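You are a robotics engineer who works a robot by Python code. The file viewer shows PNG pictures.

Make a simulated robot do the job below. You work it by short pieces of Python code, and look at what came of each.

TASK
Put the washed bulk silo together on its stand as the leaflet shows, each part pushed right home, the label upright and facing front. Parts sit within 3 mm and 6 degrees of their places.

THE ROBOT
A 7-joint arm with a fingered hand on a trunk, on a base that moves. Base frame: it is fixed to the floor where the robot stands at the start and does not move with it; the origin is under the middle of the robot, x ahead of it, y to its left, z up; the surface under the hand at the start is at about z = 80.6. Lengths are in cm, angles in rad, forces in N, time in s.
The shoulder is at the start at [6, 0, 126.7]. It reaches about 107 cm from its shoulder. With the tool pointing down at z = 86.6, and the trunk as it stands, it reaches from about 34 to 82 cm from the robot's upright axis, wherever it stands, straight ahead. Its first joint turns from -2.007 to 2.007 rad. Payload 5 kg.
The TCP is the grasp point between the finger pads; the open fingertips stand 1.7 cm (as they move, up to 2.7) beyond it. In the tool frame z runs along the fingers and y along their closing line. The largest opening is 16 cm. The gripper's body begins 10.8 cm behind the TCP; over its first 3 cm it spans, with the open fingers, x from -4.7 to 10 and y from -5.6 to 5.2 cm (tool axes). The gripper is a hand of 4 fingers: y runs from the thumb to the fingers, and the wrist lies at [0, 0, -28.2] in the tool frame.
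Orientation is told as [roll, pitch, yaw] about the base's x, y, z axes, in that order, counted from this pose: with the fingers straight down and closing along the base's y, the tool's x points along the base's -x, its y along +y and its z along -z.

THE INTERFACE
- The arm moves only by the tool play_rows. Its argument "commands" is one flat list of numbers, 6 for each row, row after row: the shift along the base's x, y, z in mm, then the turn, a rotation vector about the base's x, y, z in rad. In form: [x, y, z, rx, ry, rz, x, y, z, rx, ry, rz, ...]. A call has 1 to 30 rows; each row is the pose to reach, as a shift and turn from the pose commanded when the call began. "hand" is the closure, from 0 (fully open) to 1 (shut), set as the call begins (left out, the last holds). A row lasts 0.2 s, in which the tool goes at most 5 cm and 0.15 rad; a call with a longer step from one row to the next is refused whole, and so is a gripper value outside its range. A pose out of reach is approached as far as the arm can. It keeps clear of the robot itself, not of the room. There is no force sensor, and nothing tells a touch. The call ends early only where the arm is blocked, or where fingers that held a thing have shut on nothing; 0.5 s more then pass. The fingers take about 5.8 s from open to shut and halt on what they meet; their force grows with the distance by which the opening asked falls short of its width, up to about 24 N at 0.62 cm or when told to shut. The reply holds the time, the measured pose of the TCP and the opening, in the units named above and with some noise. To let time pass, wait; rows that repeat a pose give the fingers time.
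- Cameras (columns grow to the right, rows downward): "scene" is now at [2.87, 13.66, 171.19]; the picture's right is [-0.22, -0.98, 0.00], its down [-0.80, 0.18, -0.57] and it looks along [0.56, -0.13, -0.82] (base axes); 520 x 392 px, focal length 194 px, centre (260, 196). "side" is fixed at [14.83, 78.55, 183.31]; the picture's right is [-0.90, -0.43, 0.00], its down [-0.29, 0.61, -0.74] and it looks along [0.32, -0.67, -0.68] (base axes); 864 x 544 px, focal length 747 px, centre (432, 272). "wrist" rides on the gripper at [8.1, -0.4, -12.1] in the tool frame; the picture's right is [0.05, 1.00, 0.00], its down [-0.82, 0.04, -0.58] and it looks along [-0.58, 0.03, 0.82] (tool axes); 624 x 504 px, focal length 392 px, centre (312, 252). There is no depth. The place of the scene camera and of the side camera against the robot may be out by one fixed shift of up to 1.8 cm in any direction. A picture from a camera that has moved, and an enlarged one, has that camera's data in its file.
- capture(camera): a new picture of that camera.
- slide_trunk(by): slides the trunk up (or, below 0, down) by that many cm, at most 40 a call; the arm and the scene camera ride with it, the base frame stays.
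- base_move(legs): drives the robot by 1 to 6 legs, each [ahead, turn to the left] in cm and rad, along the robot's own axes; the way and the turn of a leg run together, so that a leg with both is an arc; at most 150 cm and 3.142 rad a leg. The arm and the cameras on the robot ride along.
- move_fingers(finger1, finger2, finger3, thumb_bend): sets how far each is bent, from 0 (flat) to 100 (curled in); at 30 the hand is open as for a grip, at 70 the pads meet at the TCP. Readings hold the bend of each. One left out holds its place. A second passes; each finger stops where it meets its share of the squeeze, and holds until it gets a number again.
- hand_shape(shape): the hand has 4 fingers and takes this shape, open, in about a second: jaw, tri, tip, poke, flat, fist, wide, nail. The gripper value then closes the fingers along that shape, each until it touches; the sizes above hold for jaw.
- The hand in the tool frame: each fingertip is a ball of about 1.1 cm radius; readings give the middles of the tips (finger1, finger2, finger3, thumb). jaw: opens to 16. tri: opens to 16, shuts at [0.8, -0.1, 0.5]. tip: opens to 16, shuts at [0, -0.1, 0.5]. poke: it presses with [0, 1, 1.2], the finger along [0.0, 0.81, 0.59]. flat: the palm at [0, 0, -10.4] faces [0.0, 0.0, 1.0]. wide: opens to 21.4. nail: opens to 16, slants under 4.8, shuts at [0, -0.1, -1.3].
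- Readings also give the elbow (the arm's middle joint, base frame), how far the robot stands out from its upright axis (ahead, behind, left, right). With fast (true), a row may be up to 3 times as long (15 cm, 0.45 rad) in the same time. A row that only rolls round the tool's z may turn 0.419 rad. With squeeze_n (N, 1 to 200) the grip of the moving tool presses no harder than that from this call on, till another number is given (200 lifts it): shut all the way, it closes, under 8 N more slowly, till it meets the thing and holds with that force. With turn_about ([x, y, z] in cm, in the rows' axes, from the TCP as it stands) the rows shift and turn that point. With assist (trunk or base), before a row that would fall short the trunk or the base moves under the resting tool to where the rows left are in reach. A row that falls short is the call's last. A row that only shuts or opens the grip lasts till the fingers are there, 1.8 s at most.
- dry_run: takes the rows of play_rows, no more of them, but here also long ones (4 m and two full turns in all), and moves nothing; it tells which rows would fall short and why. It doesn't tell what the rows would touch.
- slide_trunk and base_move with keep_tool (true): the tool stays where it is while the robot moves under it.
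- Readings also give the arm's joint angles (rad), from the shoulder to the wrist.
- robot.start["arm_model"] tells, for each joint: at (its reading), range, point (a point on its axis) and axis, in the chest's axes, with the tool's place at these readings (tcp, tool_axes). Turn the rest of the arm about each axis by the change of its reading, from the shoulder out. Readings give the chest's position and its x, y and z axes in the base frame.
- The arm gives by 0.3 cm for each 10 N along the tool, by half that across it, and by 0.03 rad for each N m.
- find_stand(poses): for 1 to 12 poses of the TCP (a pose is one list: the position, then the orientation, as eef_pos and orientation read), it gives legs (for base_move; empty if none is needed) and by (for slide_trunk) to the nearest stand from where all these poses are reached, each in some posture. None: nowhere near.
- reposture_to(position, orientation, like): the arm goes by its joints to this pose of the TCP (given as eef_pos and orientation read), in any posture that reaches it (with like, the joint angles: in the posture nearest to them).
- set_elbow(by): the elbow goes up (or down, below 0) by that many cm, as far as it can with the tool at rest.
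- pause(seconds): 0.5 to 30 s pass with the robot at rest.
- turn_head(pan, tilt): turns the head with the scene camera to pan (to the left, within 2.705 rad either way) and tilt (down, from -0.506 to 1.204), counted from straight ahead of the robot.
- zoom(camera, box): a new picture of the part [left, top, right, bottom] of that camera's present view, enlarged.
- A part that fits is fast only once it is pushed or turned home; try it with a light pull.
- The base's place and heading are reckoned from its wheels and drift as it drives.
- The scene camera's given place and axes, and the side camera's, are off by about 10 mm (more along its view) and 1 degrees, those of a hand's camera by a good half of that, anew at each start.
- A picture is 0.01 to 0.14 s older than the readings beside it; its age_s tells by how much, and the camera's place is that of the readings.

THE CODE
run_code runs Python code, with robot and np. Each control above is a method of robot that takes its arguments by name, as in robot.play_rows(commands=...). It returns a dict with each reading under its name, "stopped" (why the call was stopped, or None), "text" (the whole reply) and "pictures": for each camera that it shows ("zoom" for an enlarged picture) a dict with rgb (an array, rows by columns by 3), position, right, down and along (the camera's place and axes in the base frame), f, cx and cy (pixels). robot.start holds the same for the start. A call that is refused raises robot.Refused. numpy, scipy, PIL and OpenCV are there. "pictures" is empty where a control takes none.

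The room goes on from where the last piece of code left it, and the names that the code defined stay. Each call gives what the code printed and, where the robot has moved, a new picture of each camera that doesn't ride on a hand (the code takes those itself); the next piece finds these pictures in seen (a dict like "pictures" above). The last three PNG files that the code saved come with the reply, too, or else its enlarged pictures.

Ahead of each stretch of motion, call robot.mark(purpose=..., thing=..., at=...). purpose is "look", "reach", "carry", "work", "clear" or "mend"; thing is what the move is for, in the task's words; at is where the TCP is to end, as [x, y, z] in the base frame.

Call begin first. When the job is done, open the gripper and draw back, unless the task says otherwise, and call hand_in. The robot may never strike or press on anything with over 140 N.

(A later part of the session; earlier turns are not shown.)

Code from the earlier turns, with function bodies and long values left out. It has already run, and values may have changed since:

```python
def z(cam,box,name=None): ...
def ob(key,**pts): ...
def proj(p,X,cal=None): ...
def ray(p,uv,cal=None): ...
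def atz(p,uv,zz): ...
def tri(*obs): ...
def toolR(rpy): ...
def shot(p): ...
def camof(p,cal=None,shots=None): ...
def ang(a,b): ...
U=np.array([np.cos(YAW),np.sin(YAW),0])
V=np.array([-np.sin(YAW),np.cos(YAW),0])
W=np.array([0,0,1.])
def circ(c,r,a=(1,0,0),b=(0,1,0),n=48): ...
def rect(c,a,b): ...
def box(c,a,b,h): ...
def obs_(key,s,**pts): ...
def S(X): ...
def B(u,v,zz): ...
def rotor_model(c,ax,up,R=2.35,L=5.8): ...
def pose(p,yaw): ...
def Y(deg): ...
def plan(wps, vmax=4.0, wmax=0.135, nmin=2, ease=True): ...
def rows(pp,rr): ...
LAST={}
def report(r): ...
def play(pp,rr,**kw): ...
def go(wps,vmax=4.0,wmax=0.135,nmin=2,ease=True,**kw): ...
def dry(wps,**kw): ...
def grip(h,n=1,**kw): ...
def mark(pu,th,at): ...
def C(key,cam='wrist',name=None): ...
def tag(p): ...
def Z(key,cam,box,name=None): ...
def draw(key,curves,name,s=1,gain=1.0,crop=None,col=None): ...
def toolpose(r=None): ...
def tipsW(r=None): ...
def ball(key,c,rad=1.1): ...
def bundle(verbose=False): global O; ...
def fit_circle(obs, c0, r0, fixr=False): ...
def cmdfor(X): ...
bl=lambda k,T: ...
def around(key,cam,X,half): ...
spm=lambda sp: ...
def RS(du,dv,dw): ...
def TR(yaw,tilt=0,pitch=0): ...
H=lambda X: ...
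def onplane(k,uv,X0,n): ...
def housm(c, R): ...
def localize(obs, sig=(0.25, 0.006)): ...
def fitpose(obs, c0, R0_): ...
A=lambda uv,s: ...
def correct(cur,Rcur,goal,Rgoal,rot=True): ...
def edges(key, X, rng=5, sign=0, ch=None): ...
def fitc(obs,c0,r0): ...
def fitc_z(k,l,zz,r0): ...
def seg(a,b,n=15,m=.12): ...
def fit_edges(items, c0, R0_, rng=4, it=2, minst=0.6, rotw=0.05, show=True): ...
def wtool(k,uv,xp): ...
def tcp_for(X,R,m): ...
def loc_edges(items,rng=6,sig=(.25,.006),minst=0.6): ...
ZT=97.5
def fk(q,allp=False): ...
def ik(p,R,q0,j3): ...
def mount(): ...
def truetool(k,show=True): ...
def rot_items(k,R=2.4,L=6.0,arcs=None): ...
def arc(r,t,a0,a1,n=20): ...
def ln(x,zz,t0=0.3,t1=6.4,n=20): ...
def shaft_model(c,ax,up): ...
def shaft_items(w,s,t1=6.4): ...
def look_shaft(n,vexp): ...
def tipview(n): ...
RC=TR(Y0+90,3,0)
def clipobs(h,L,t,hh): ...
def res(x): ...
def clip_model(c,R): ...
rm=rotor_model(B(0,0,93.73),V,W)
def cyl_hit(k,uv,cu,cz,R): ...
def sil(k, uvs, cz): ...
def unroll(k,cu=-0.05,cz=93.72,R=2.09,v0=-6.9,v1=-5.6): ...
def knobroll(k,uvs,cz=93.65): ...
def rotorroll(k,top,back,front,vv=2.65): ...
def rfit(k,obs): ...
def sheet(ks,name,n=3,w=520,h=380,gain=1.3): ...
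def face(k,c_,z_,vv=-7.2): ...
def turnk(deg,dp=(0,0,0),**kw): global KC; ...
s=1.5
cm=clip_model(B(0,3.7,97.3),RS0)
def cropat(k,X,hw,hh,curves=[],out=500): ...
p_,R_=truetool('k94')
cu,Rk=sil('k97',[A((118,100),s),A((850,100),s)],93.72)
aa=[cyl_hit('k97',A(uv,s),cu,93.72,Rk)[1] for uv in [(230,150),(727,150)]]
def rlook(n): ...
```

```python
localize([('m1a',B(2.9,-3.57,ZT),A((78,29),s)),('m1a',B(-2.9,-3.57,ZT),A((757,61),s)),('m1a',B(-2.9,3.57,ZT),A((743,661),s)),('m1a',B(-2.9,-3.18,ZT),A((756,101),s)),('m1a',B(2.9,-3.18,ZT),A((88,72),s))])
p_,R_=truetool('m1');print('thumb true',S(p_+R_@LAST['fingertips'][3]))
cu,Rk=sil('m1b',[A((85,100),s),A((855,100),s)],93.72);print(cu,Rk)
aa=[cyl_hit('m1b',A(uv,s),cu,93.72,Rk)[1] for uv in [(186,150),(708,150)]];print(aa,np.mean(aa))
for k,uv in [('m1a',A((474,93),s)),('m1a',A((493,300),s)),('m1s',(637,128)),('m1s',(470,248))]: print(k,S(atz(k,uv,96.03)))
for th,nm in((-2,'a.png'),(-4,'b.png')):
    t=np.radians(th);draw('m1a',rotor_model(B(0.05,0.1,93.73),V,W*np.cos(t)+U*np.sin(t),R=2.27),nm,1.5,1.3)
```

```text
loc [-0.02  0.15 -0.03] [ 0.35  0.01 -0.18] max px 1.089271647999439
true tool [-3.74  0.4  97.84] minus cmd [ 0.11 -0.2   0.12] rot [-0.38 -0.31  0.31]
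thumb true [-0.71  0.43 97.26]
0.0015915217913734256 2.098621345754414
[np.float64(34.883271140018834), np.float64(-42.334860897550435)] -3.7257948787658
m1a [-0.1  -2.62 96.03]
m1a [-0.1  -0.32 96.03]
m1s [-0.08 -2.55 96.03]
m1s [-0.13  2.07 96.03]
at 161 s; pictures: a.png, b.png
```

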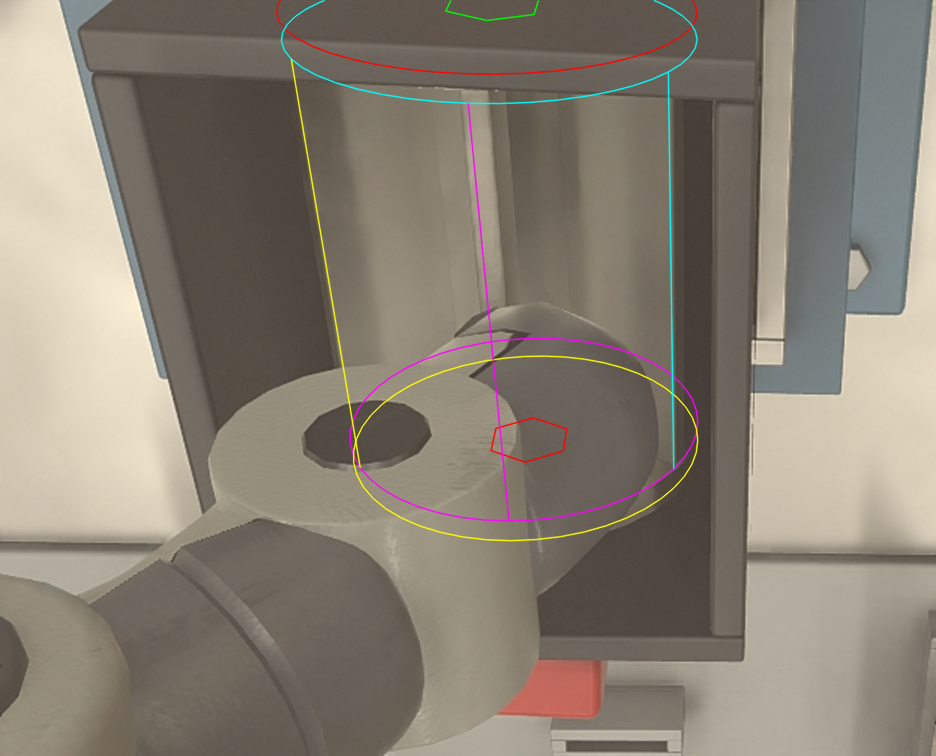

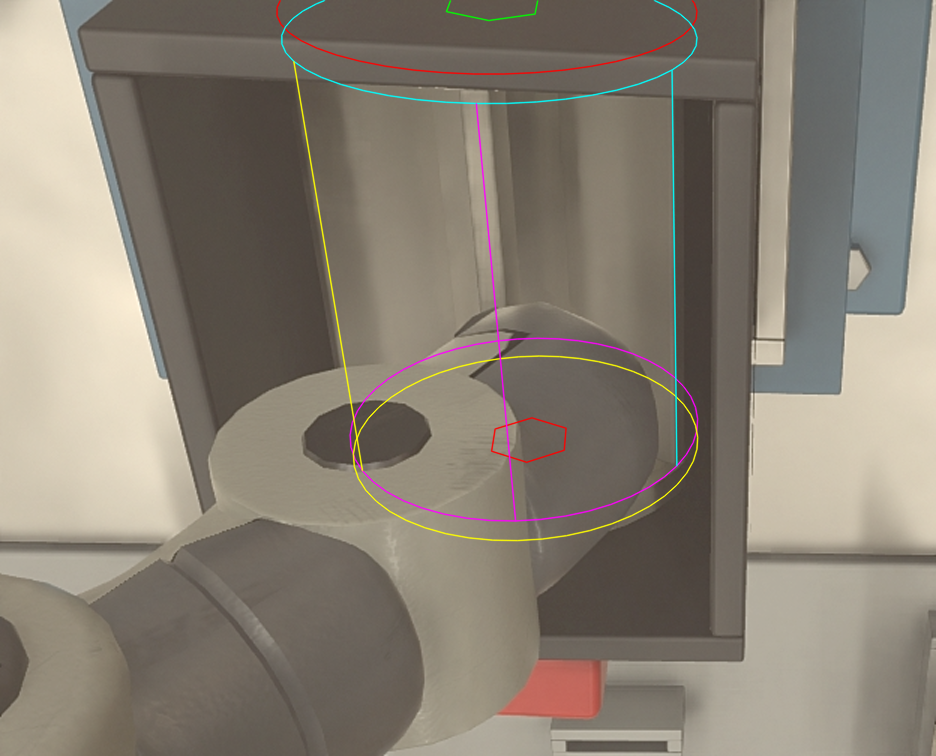

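```python
mark('mend','rotor',B(-3.5,0.6,97.8))
r=go([(B(-3.5,0.6,97.8),None)],vmax=0.2)
rlook('m2')
```

```text
stop None | S [-3.38  0.56 97.81] err(S) [ 0.12 -0.04  0.01] rot err deg [ 0.   -0.14  0.29] open 3.67 t 161.6
   tips [[3.01, 12.18, -1.2], [0.01, 2.95, 0.63], [-2.98, 12.52, -1.5], [-0.02, -3.06, 0.44]] bend [3.0, 61.0, 1.0, 61.0] q [0.716, 0.777, 0.88, 2.035, -1.075, 0.925, -2.379] chest [0.03, -0.04, 126.88]
[-6.35  0.53 97.33] [-0.34  0.6  97.22]
at 162 s; pictures: scene, side, a.png, b.png, c.png
```

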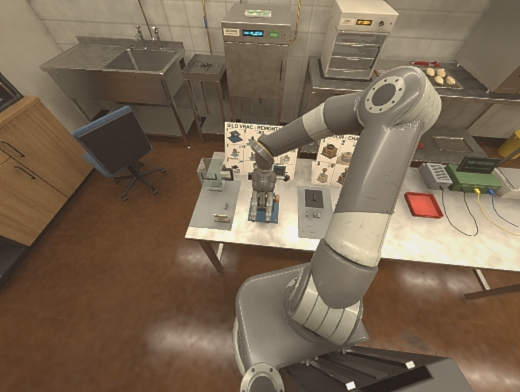

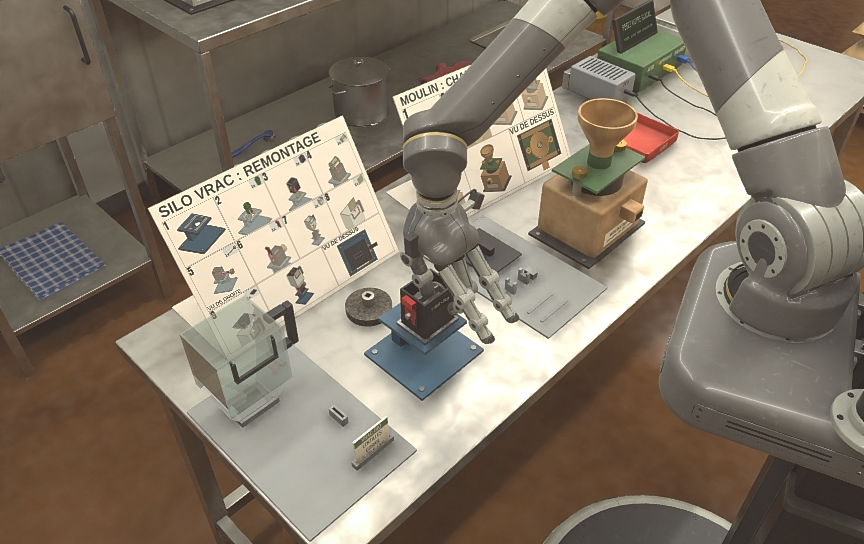

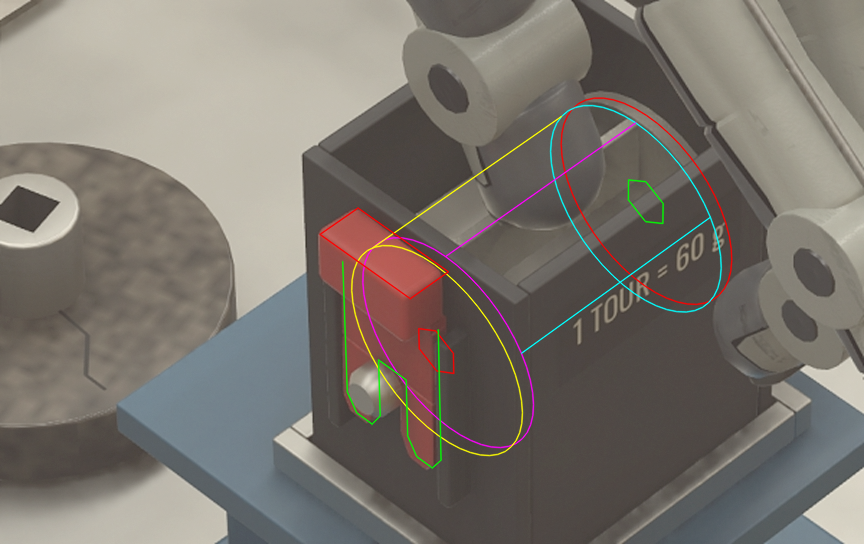

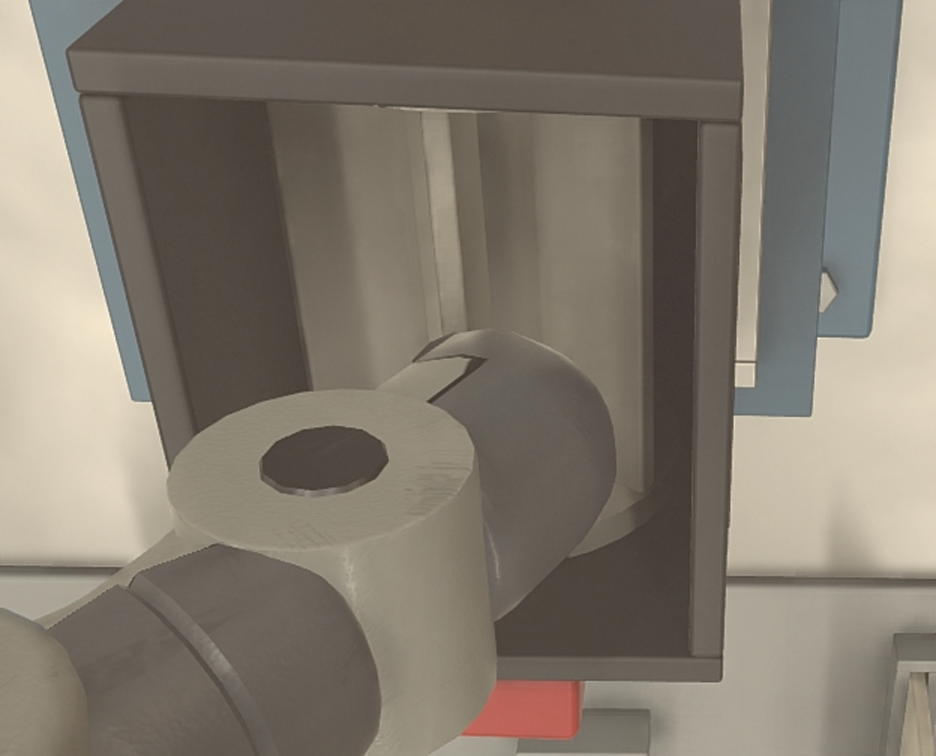

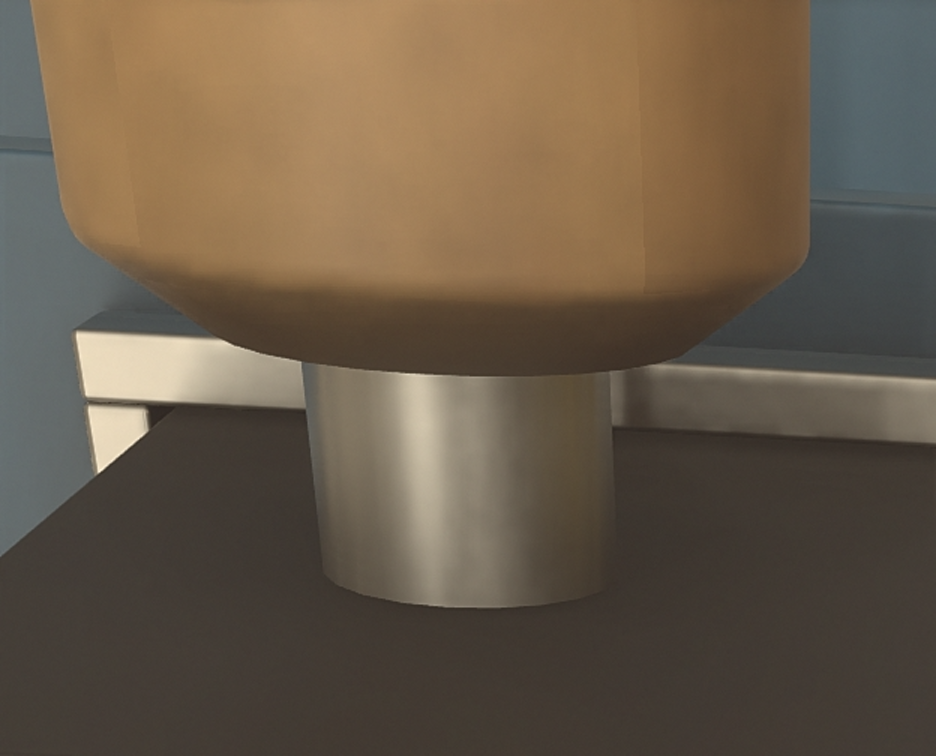

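```python
localize([('m2a',B(2.9,-3.57,ZT),A((66,48),s)),('m2a',B(-2.9,-3.57,ZT),A((743,82),s)),('m2a',B(-2.9,3.57,ZT),A((721,682),s)),('m2a',B(-2.9,-3.18,ZT),A((741,122),s)),('m2a',B(2.9,-3.18,ZT),A((75,91),s))])
cu,Rk=sil('m2b',[A((45,100),s),A((809,100),s)],93.72);print(cu,Rk)
aa=[cyl_hit('m2b',A(uv,s),cu,93.72,Rk)[1] for uv in [(126,150),(640,150)]];print(aa,np.mean(aa))
for k,uv in [('m2a',A((434,115),s)),('m2a',A((453,325),s))]: print(k,S(atz(k,uv,96.03)))
mark('work','rotor',B(-3.45,0.6,97.3))
r=go([(B(-3.45,0.6,97.3),None)],vmax=0.25)
rlook('m3')
```

```text
loc [ 0.21 -0.05 -0.11] [ 0.37 -0.04 -0.22] max px 0.9530937654966891
0.06250528672576555 2.092927977364467
[np.float64(39.628056509657334), np.float64(-37.86470798626648)] 0.8816742616954265
m2a [ 0.13 -2.59 96.03]
m2a [ 0.13 -0.26 96.03]
stop None | S [-3.42  0.62 97.43] err(S) [0.03 0.02 0.13] rot err deg [ 0.   -0.25  0.29] open 3.53 t 162.6
   tips [[3.01, 12.18, -1.2], [0.01, 2.95, 0.63], [-2.98, 12.52, -1.5], [-0.03, -2.94, 0.34]] bend [3.0, 61.0, 1.0, 61.0] q [0.709, 0.782, 0.871, 2.037, -1.082, 0.915, -2.37] chest [0.02, -0.04, 126.88]
[-6.39  0.59 96.94] [-0.5   0.66 96.95]
at 163 s; pictures: scene, side, a.png, b.png, c.png
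```

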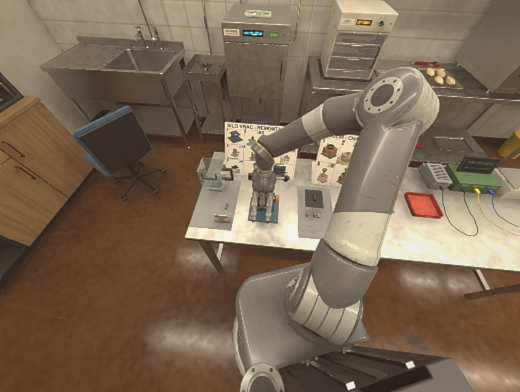

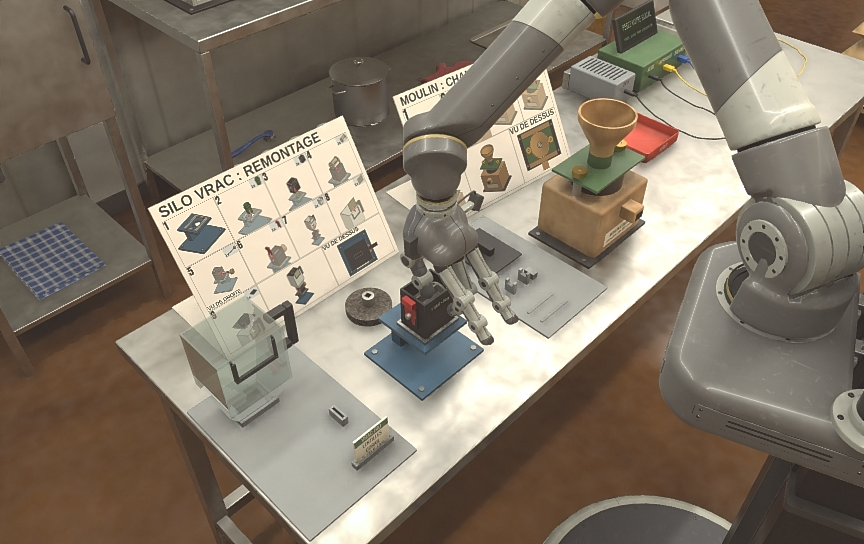

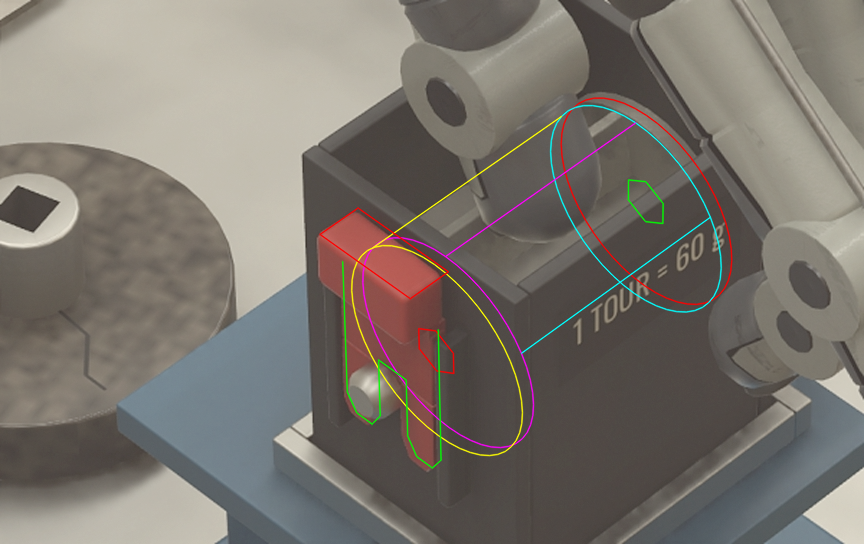

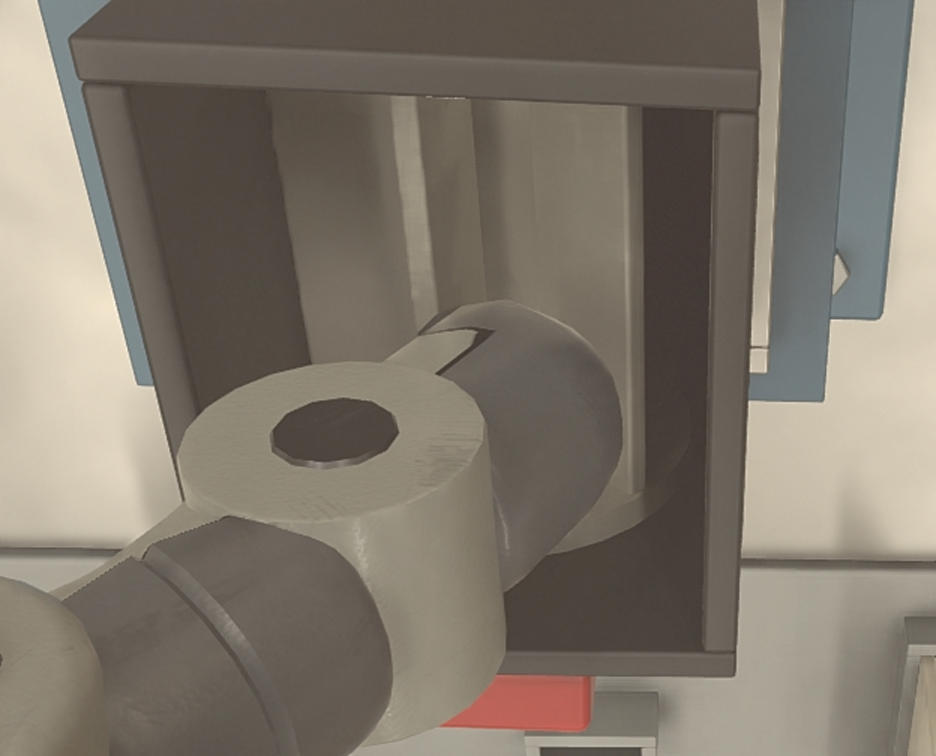

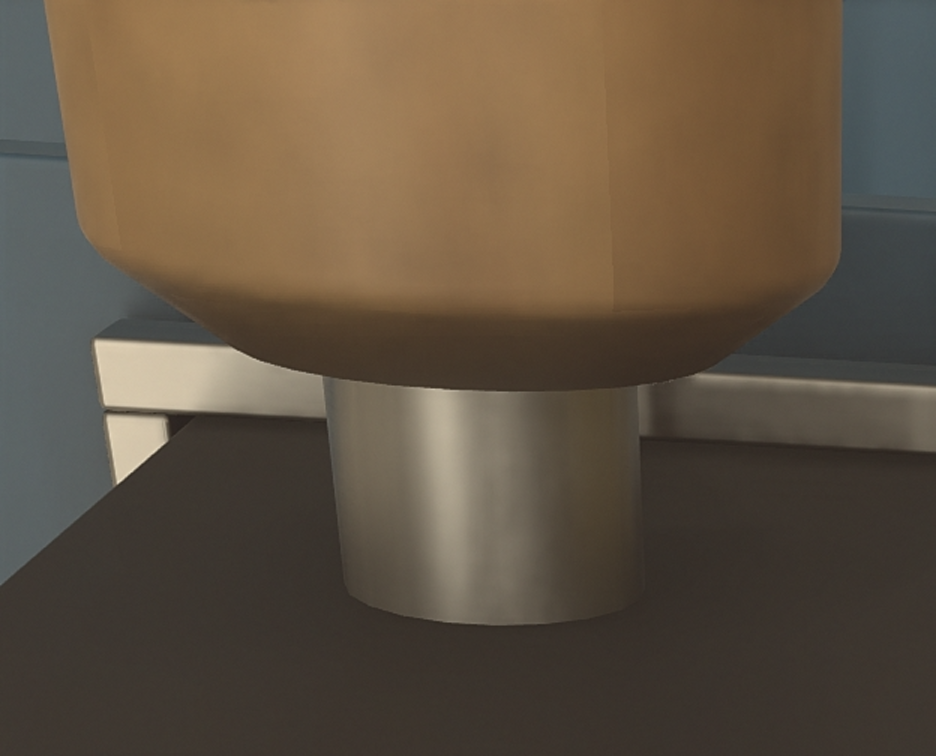

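```python
mark('mend','rotor',B(-2.6,0.6,97.68))
r=go([(B(-3.2,0.6,98.05),None),(B(-2.25,0.6,98.1),None),(B(-2.25,0.6,97.7),None),(B(-2.6,0.6,97.68),None)],vmax=0.4)
rlook('m4')
```

```text
stop None | S [-2.49  0.6  97.69] err(S) [ 0.11 -0.    0.01] rot err deg [ 0.   -0.25  0.29] open 3.6 t 164.8
   tips [[3.01, 12.18, -1.2], [0.01, 2.95, 0.63], [-2.98, 12.52, -1.5], [-0.02, -3.1, 0.35]] bend [3.0, 61.0, 1.0, 61.0] q [0.707, 0.791, 0.869, 2.009, -1.077, 0.934, -2.396] chest [0.04, -0.05, 126.88]
[-5.47  0.57 97.2 ] [ 0.59  0.63 97.19]
at 165 s; pictures: scene, side, a.png, b.png, c.png
```

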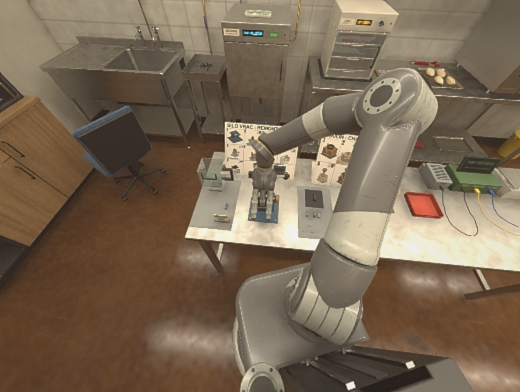

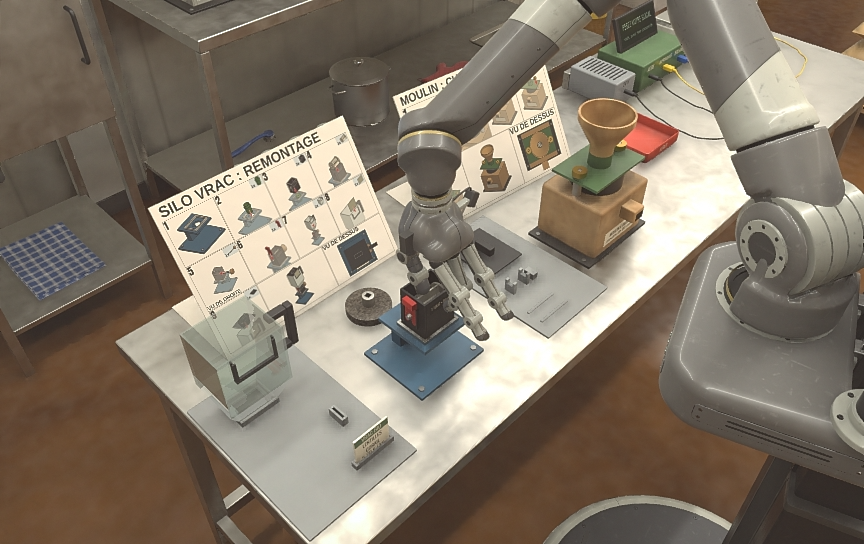

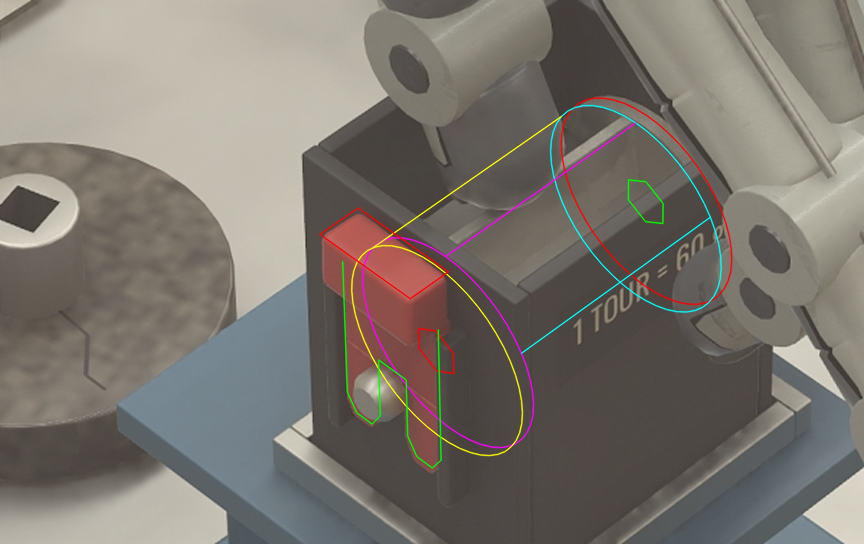

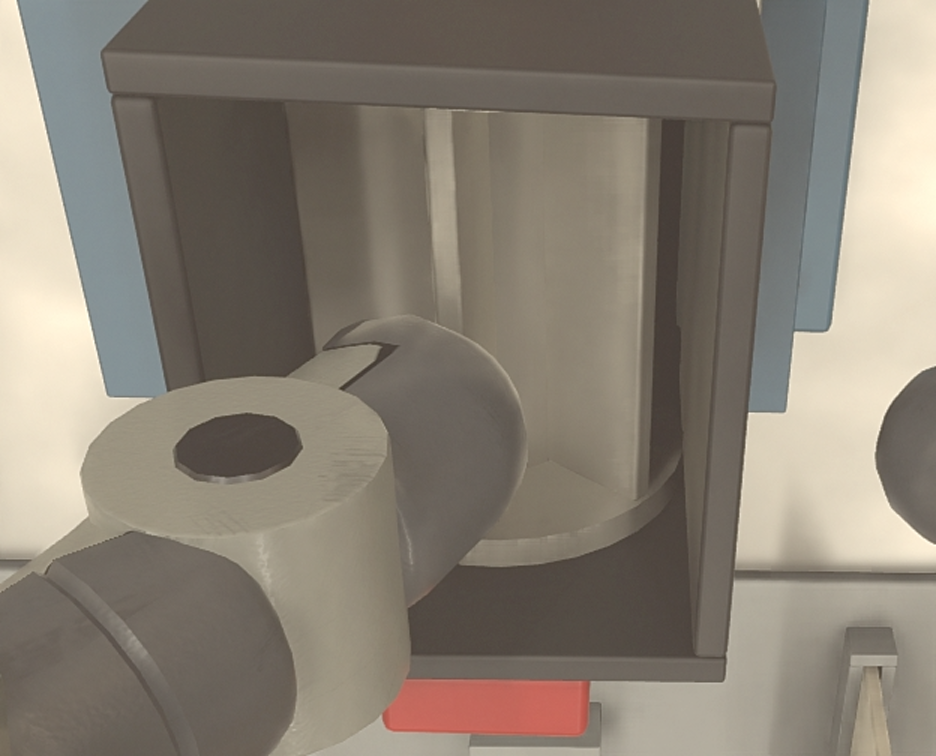

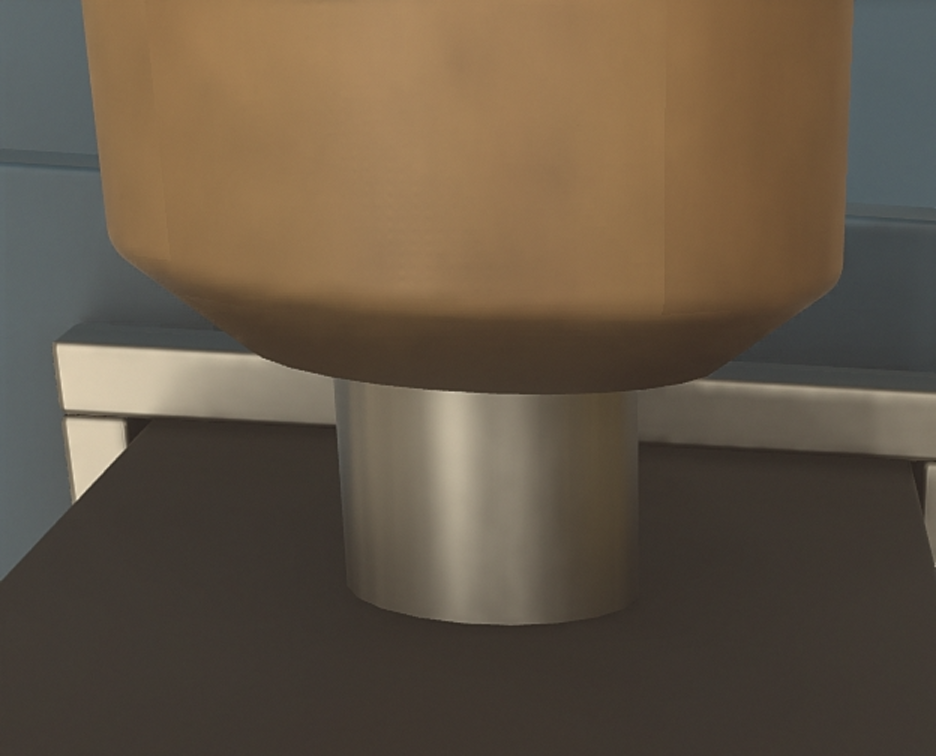

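```python
def rmeas(n,cs,sl,seams,vane):
    pts=[B(2.9,-3.57,ZT),B(-2.9,-3.57,ZT),B(-2.9,3.57,ZT),B(-2.9,-3.18,ZT),B(2.9,-3.18,ZT)]
    localize([(n+'a',X,A(q,1.5)) for X,q in zip(pts,cs)])
    p_,R_=truetool(n);print('thumb true',S(p_+R_@LAST['fingertips'][3]))
    cu,Rk=sil(n+'b',[A(q,1.5) for q in sl],93.7);print('knob u',cu,Rk)
    aa=[cyl_hit(n+'b',A(uv,1.5),cu,93.7,Rk)[1] for uv in seams];print('shaft roll',aa,np.mean(aa))
    for q in vane: print('vane',S(atz(n+'a',A(q,1.5),95.98)))
rmeas('m4',[(101,51),(776,84),(724,683),(774,123),(109,94)],[(93,100),(850,100)],[(159,150),(665,150)],[(437,112),(448,310)])
```

```text
loc [-0.   -0.04 -0.02] [ 0.47  0.12 -0.07] max px 1.522842183068576
true tool [-2.43  0.44 97.69] minus cmd [ 0.17 -0.16  0.01] rot [-0.42 -0.19  0.44]
thumb true [ 0.65  0.48 97.19]
knob u -0.041340249839018905 2.089069002699821
shaft roll [np.float64(46.363678052860074), np.float64(-31.547219600951937)] 7.408229225954068
vane [ 0.29 -2.61 95.98]
vane [ 0.29 -0.42 95.98]
at 165 s; pictures: none, as the robot has not moved
```

```python
mark('mend','rotor',B(-2.85,0.6,97.55))
r=go([(B(-2.85,0.6,97.55),None)],vmax=0.15)
rlook('m5')
```

```text
stop None | S [-2.65  0.53 97.5 ] err(S) [ 0.2  -0.07 -0.05] rot err deg [ 0.06 -0.42  0.23] open 3.64 t 165.5
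   tips [[3.01, 12.18, -1.2], [0.01, 2.95, 0.63], [-2.98, 12.52, -1.5], [0.02, -3.17, 0.43]] bend [3.0, 61.0, 1.0, 61.0] q [0.707, 0.787, 0.867, 2.016, -1.079, 0.927, -2.388] chest [0.03, -0.05, 126.88]
[-5.62  0.51 97.  ] [ 0.5   0.53 96.93]
at 165 s; pictures: scene, side, a.png, b.png, c.png
```

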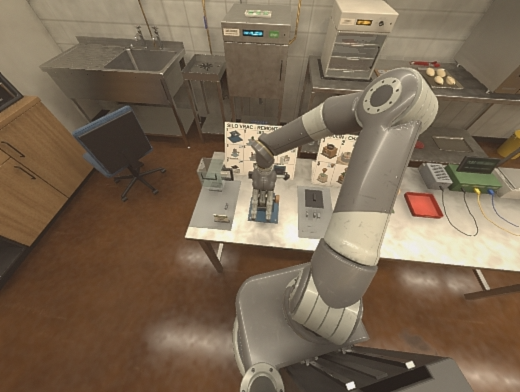

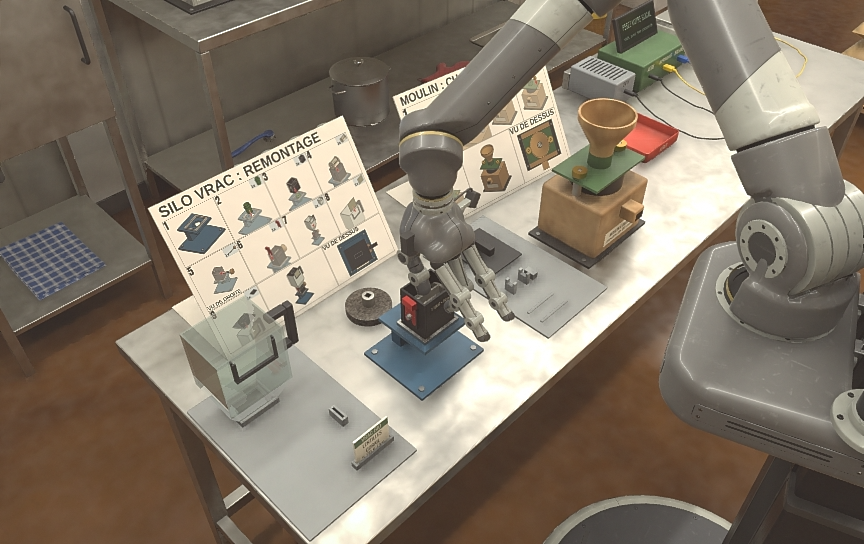

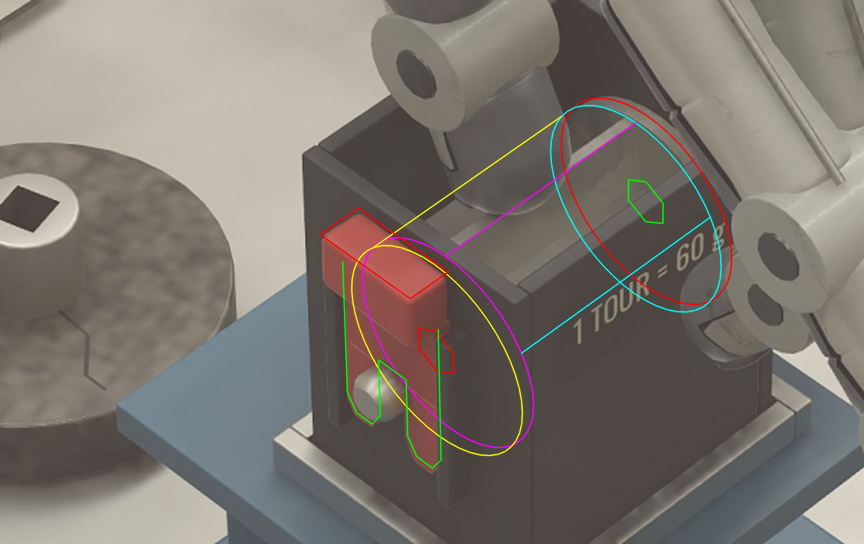

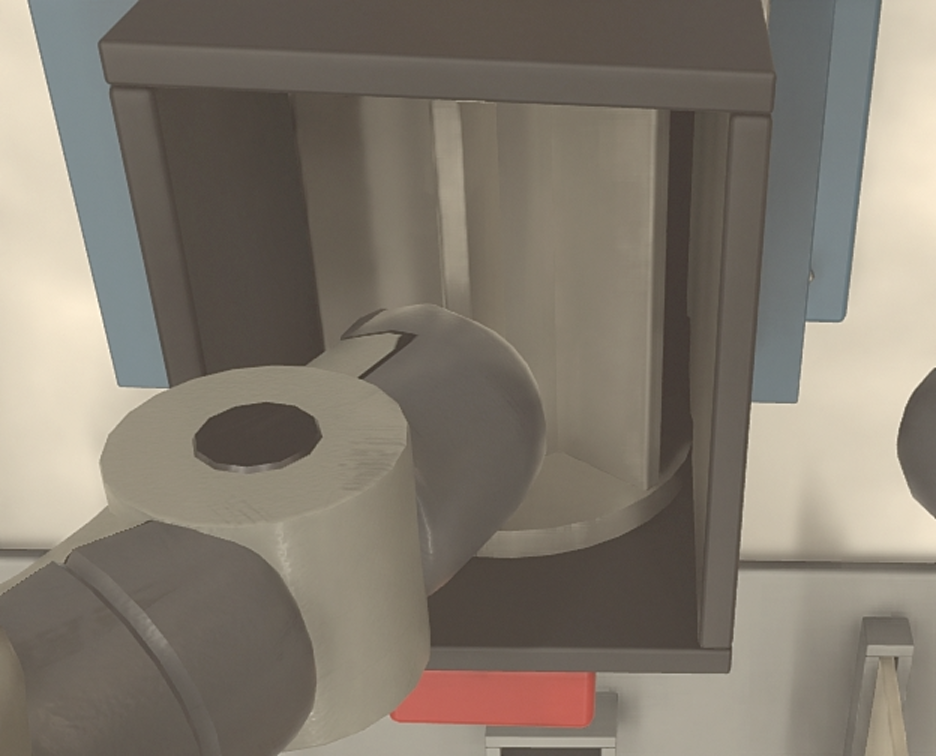

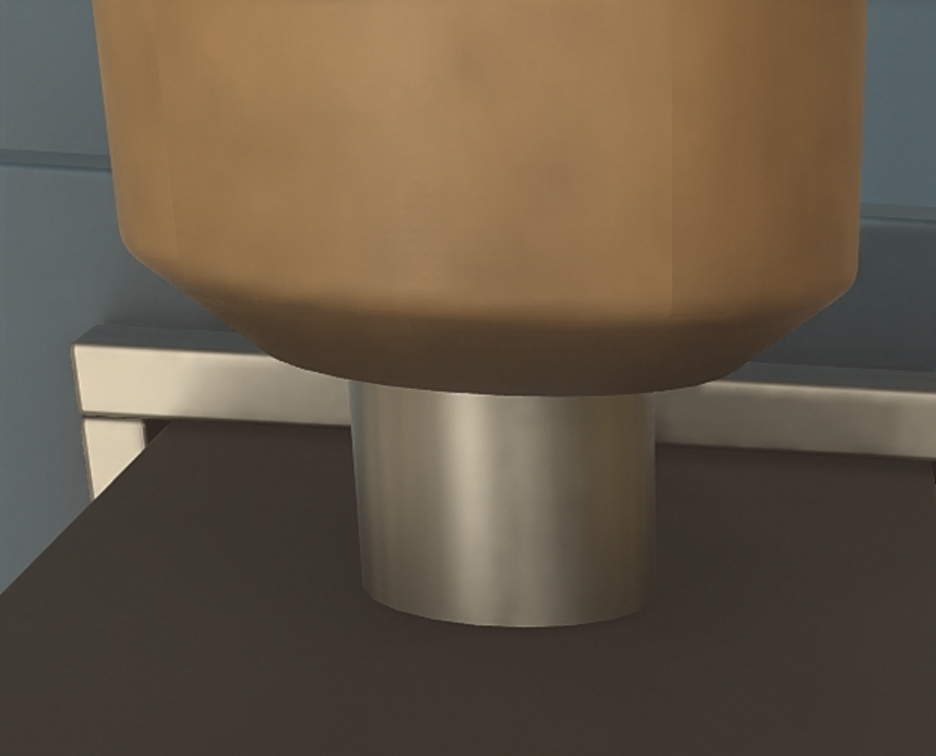

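```python
rmeas('m5',[(98,43),(776,73),(729,673),(774,113),(107,85)],[(104,100),(864,100)],[(166,150),(673,150)],[(444,102),(457,300)])
mark('mend','rotor',B(-3.15,0.6,97.57))
r=go([(B(-3.15,0.6,97.57),None)],vmax=0.15)
rlook('m6')
```

```text
loc [-0.07  0.07 -0.26] [0.34 0.35 0.12] max px 1.4280213411144447
true tool [-2.62  0.43 97.68] minus cmd [ 0.23 -0.17  0.13] rot [-0.37 -0.08  0.36]
thumb true [ 0.52  0.42 97.09]
knob u -0.08043967387963691 2.0900316373706116
shaft roll [np.float64(47.100251551302605), np.float64(-31.090193084635214)] 8.005029233333696
vane [ 0.23 -2.61 95.98]
vane [ 0.23 -0.42 95.98]
stop None | S [-2.99  0.71 97.51] err(S) [ 0.16  0.11 -0.06] rot err deg [-0.17 -0.54  0.12] open 3.72 t 166.9
   tips [[3.01, 12.18, -1.2], [0.01, 2.95, 0.63], [-2.98, 12.52, -1.5], [-0.01, -3.11, 0.36]] bend [3.0, 61.0, 1.0, 60.0] q [0.719, 0.791, 0.885, 2.026, -1.098, 0.932, -2.372] chest [0.04, -0.05, 126.86]
[-5.97  0.69 97.01] [ 0.1   0.73 97.02]
at 167 s; pictures: scene, side, a.png, b.png, c.png
```

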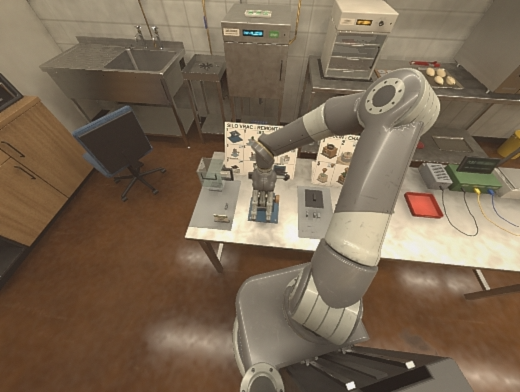

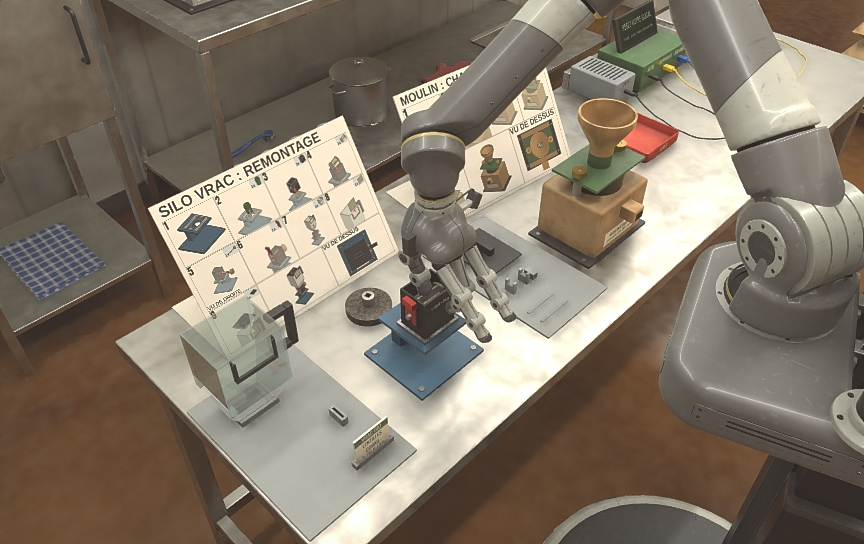

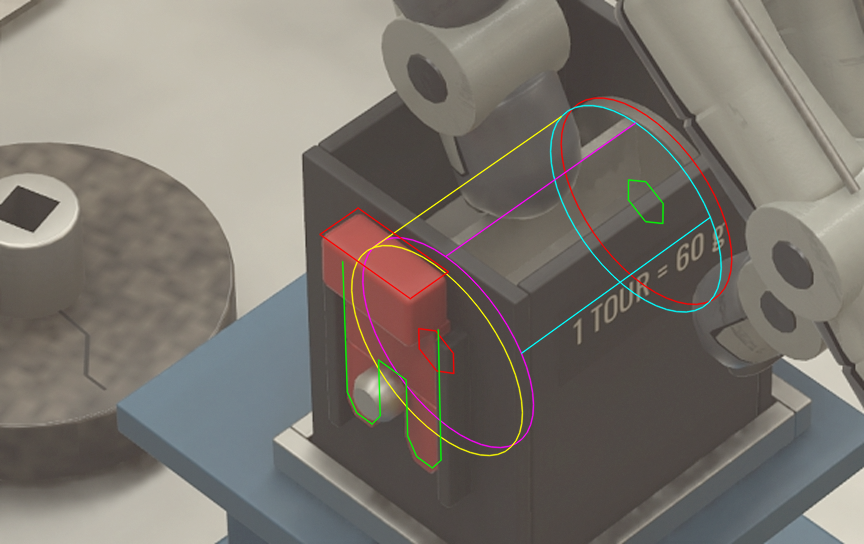

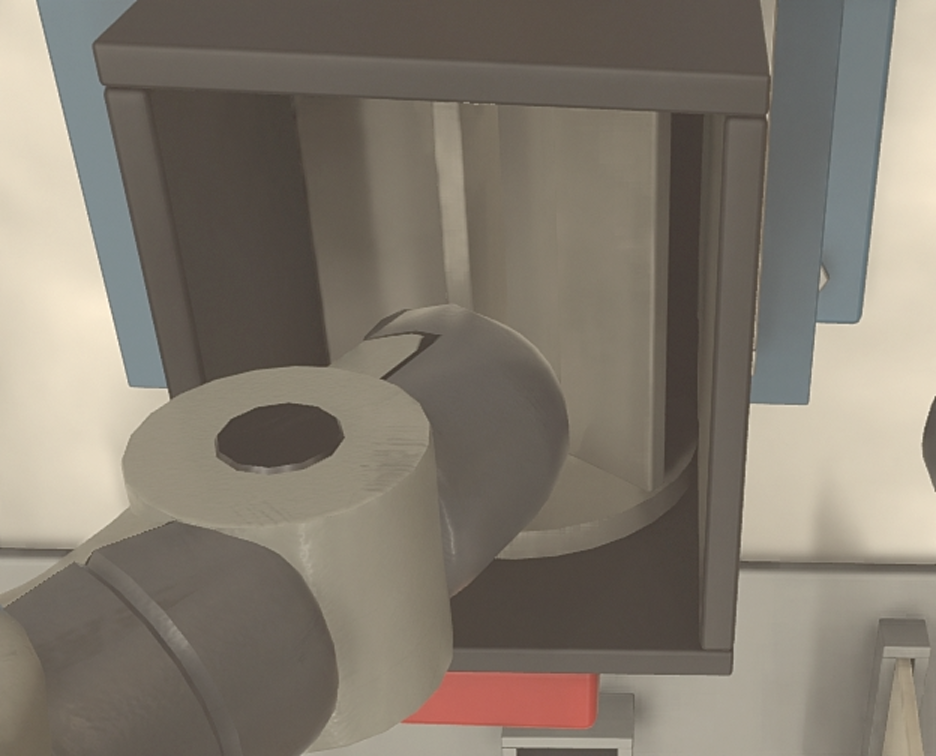

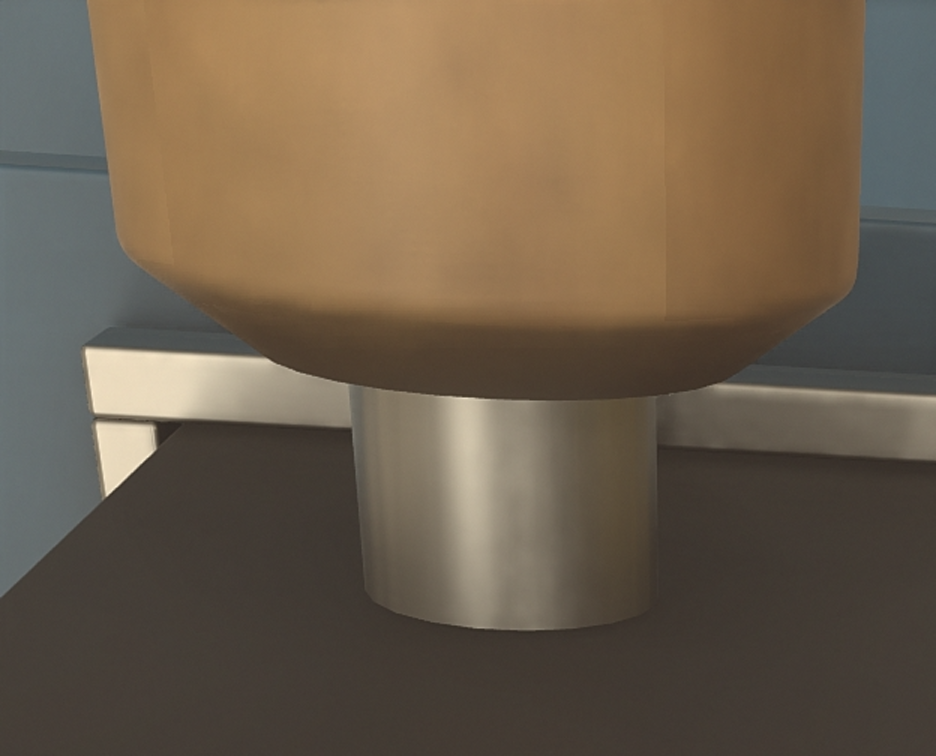

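```python
mark('mend','rotor',B(-8.3,0.6,98.7))
r=go([(B(-3.2,0.6,98.6),None),(B(-4.5,0.6,100.6),None)],vmax=1.5)
r=robot.hand_shape(shape='jaw');report(r)
r=go([(B(-7.8,0.6,100.4),None),(B(-8.3,0.6,98.8),None)],vmax=1.5,hand=0.03,squeeze_n=16)
rlook('m7');around('m7a','wrist',B(0,0,97),100);draw('m7a',[],'b.png',1.5,1.3);draw('m7',[],'c.png',1.5,1.3)
```

```text
stop None | S [ -4.43   0.5  100.42] err(S) [ 0.07 -0.1  -0.18] rot err deg [ 0.   -0.08  0.23] open 3.61 t 168.3
   tips [[3.01, 12.18, -1.2], [0.01, 2.95, 0.63], [-2.98, 12.52, -1.5], [-0.01, -3.11, 0.36]] bend [3.0, 61.0, 1.0, 61.0] q [0.764, 0.723, 0.946, 2.065, -1.044, 0.963, -2.407] chest [0.03, -0.06, 126.86]
stop None | S [ -4.42   0.53 100.41] err(S) [ 0.08 -0.07 -0.19] rot err deg [ 0.   -0.08  0.23] open 16.01 t 169.2
   tips [[3.02, 9.14, 0.63], [0.1, 8.93, 0.67], [-3.0, 9.13, 0.58], [0.06, -8.76, 0.59]] bend [29.0, 30.0, 29.0, 32.0] q [0.764, 0.723, 0.944, 2.065, -1.044, 0.965, -2.407] chest [0.04, -0.05, 126.86]
stop None | S [-8.21  0.53 98.68] err(S) [ 0.09 -0.07 -0.12] rot err deg [ 0.   -0.08  0.23] open 15.48 t 170.7
   tips [[2.98, 8.71, 0.58], [0.01, 8.83, 0.66], [-3.04, 8.78, 0.62], [0.01, -9.09, 0.4]] bend [31.0, 31.0, 31.0, 31.0] q [0.757, 0.696, 0.934, 2.178, -1.058, 0.866, -2.29] chest [0.04, -0.05, 126.86]
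[-17.06   0.49  98.47] [ 0.85  0.56 97.82]
at 171 s; pictures: scene, side, a.png, b.png, c.png
```

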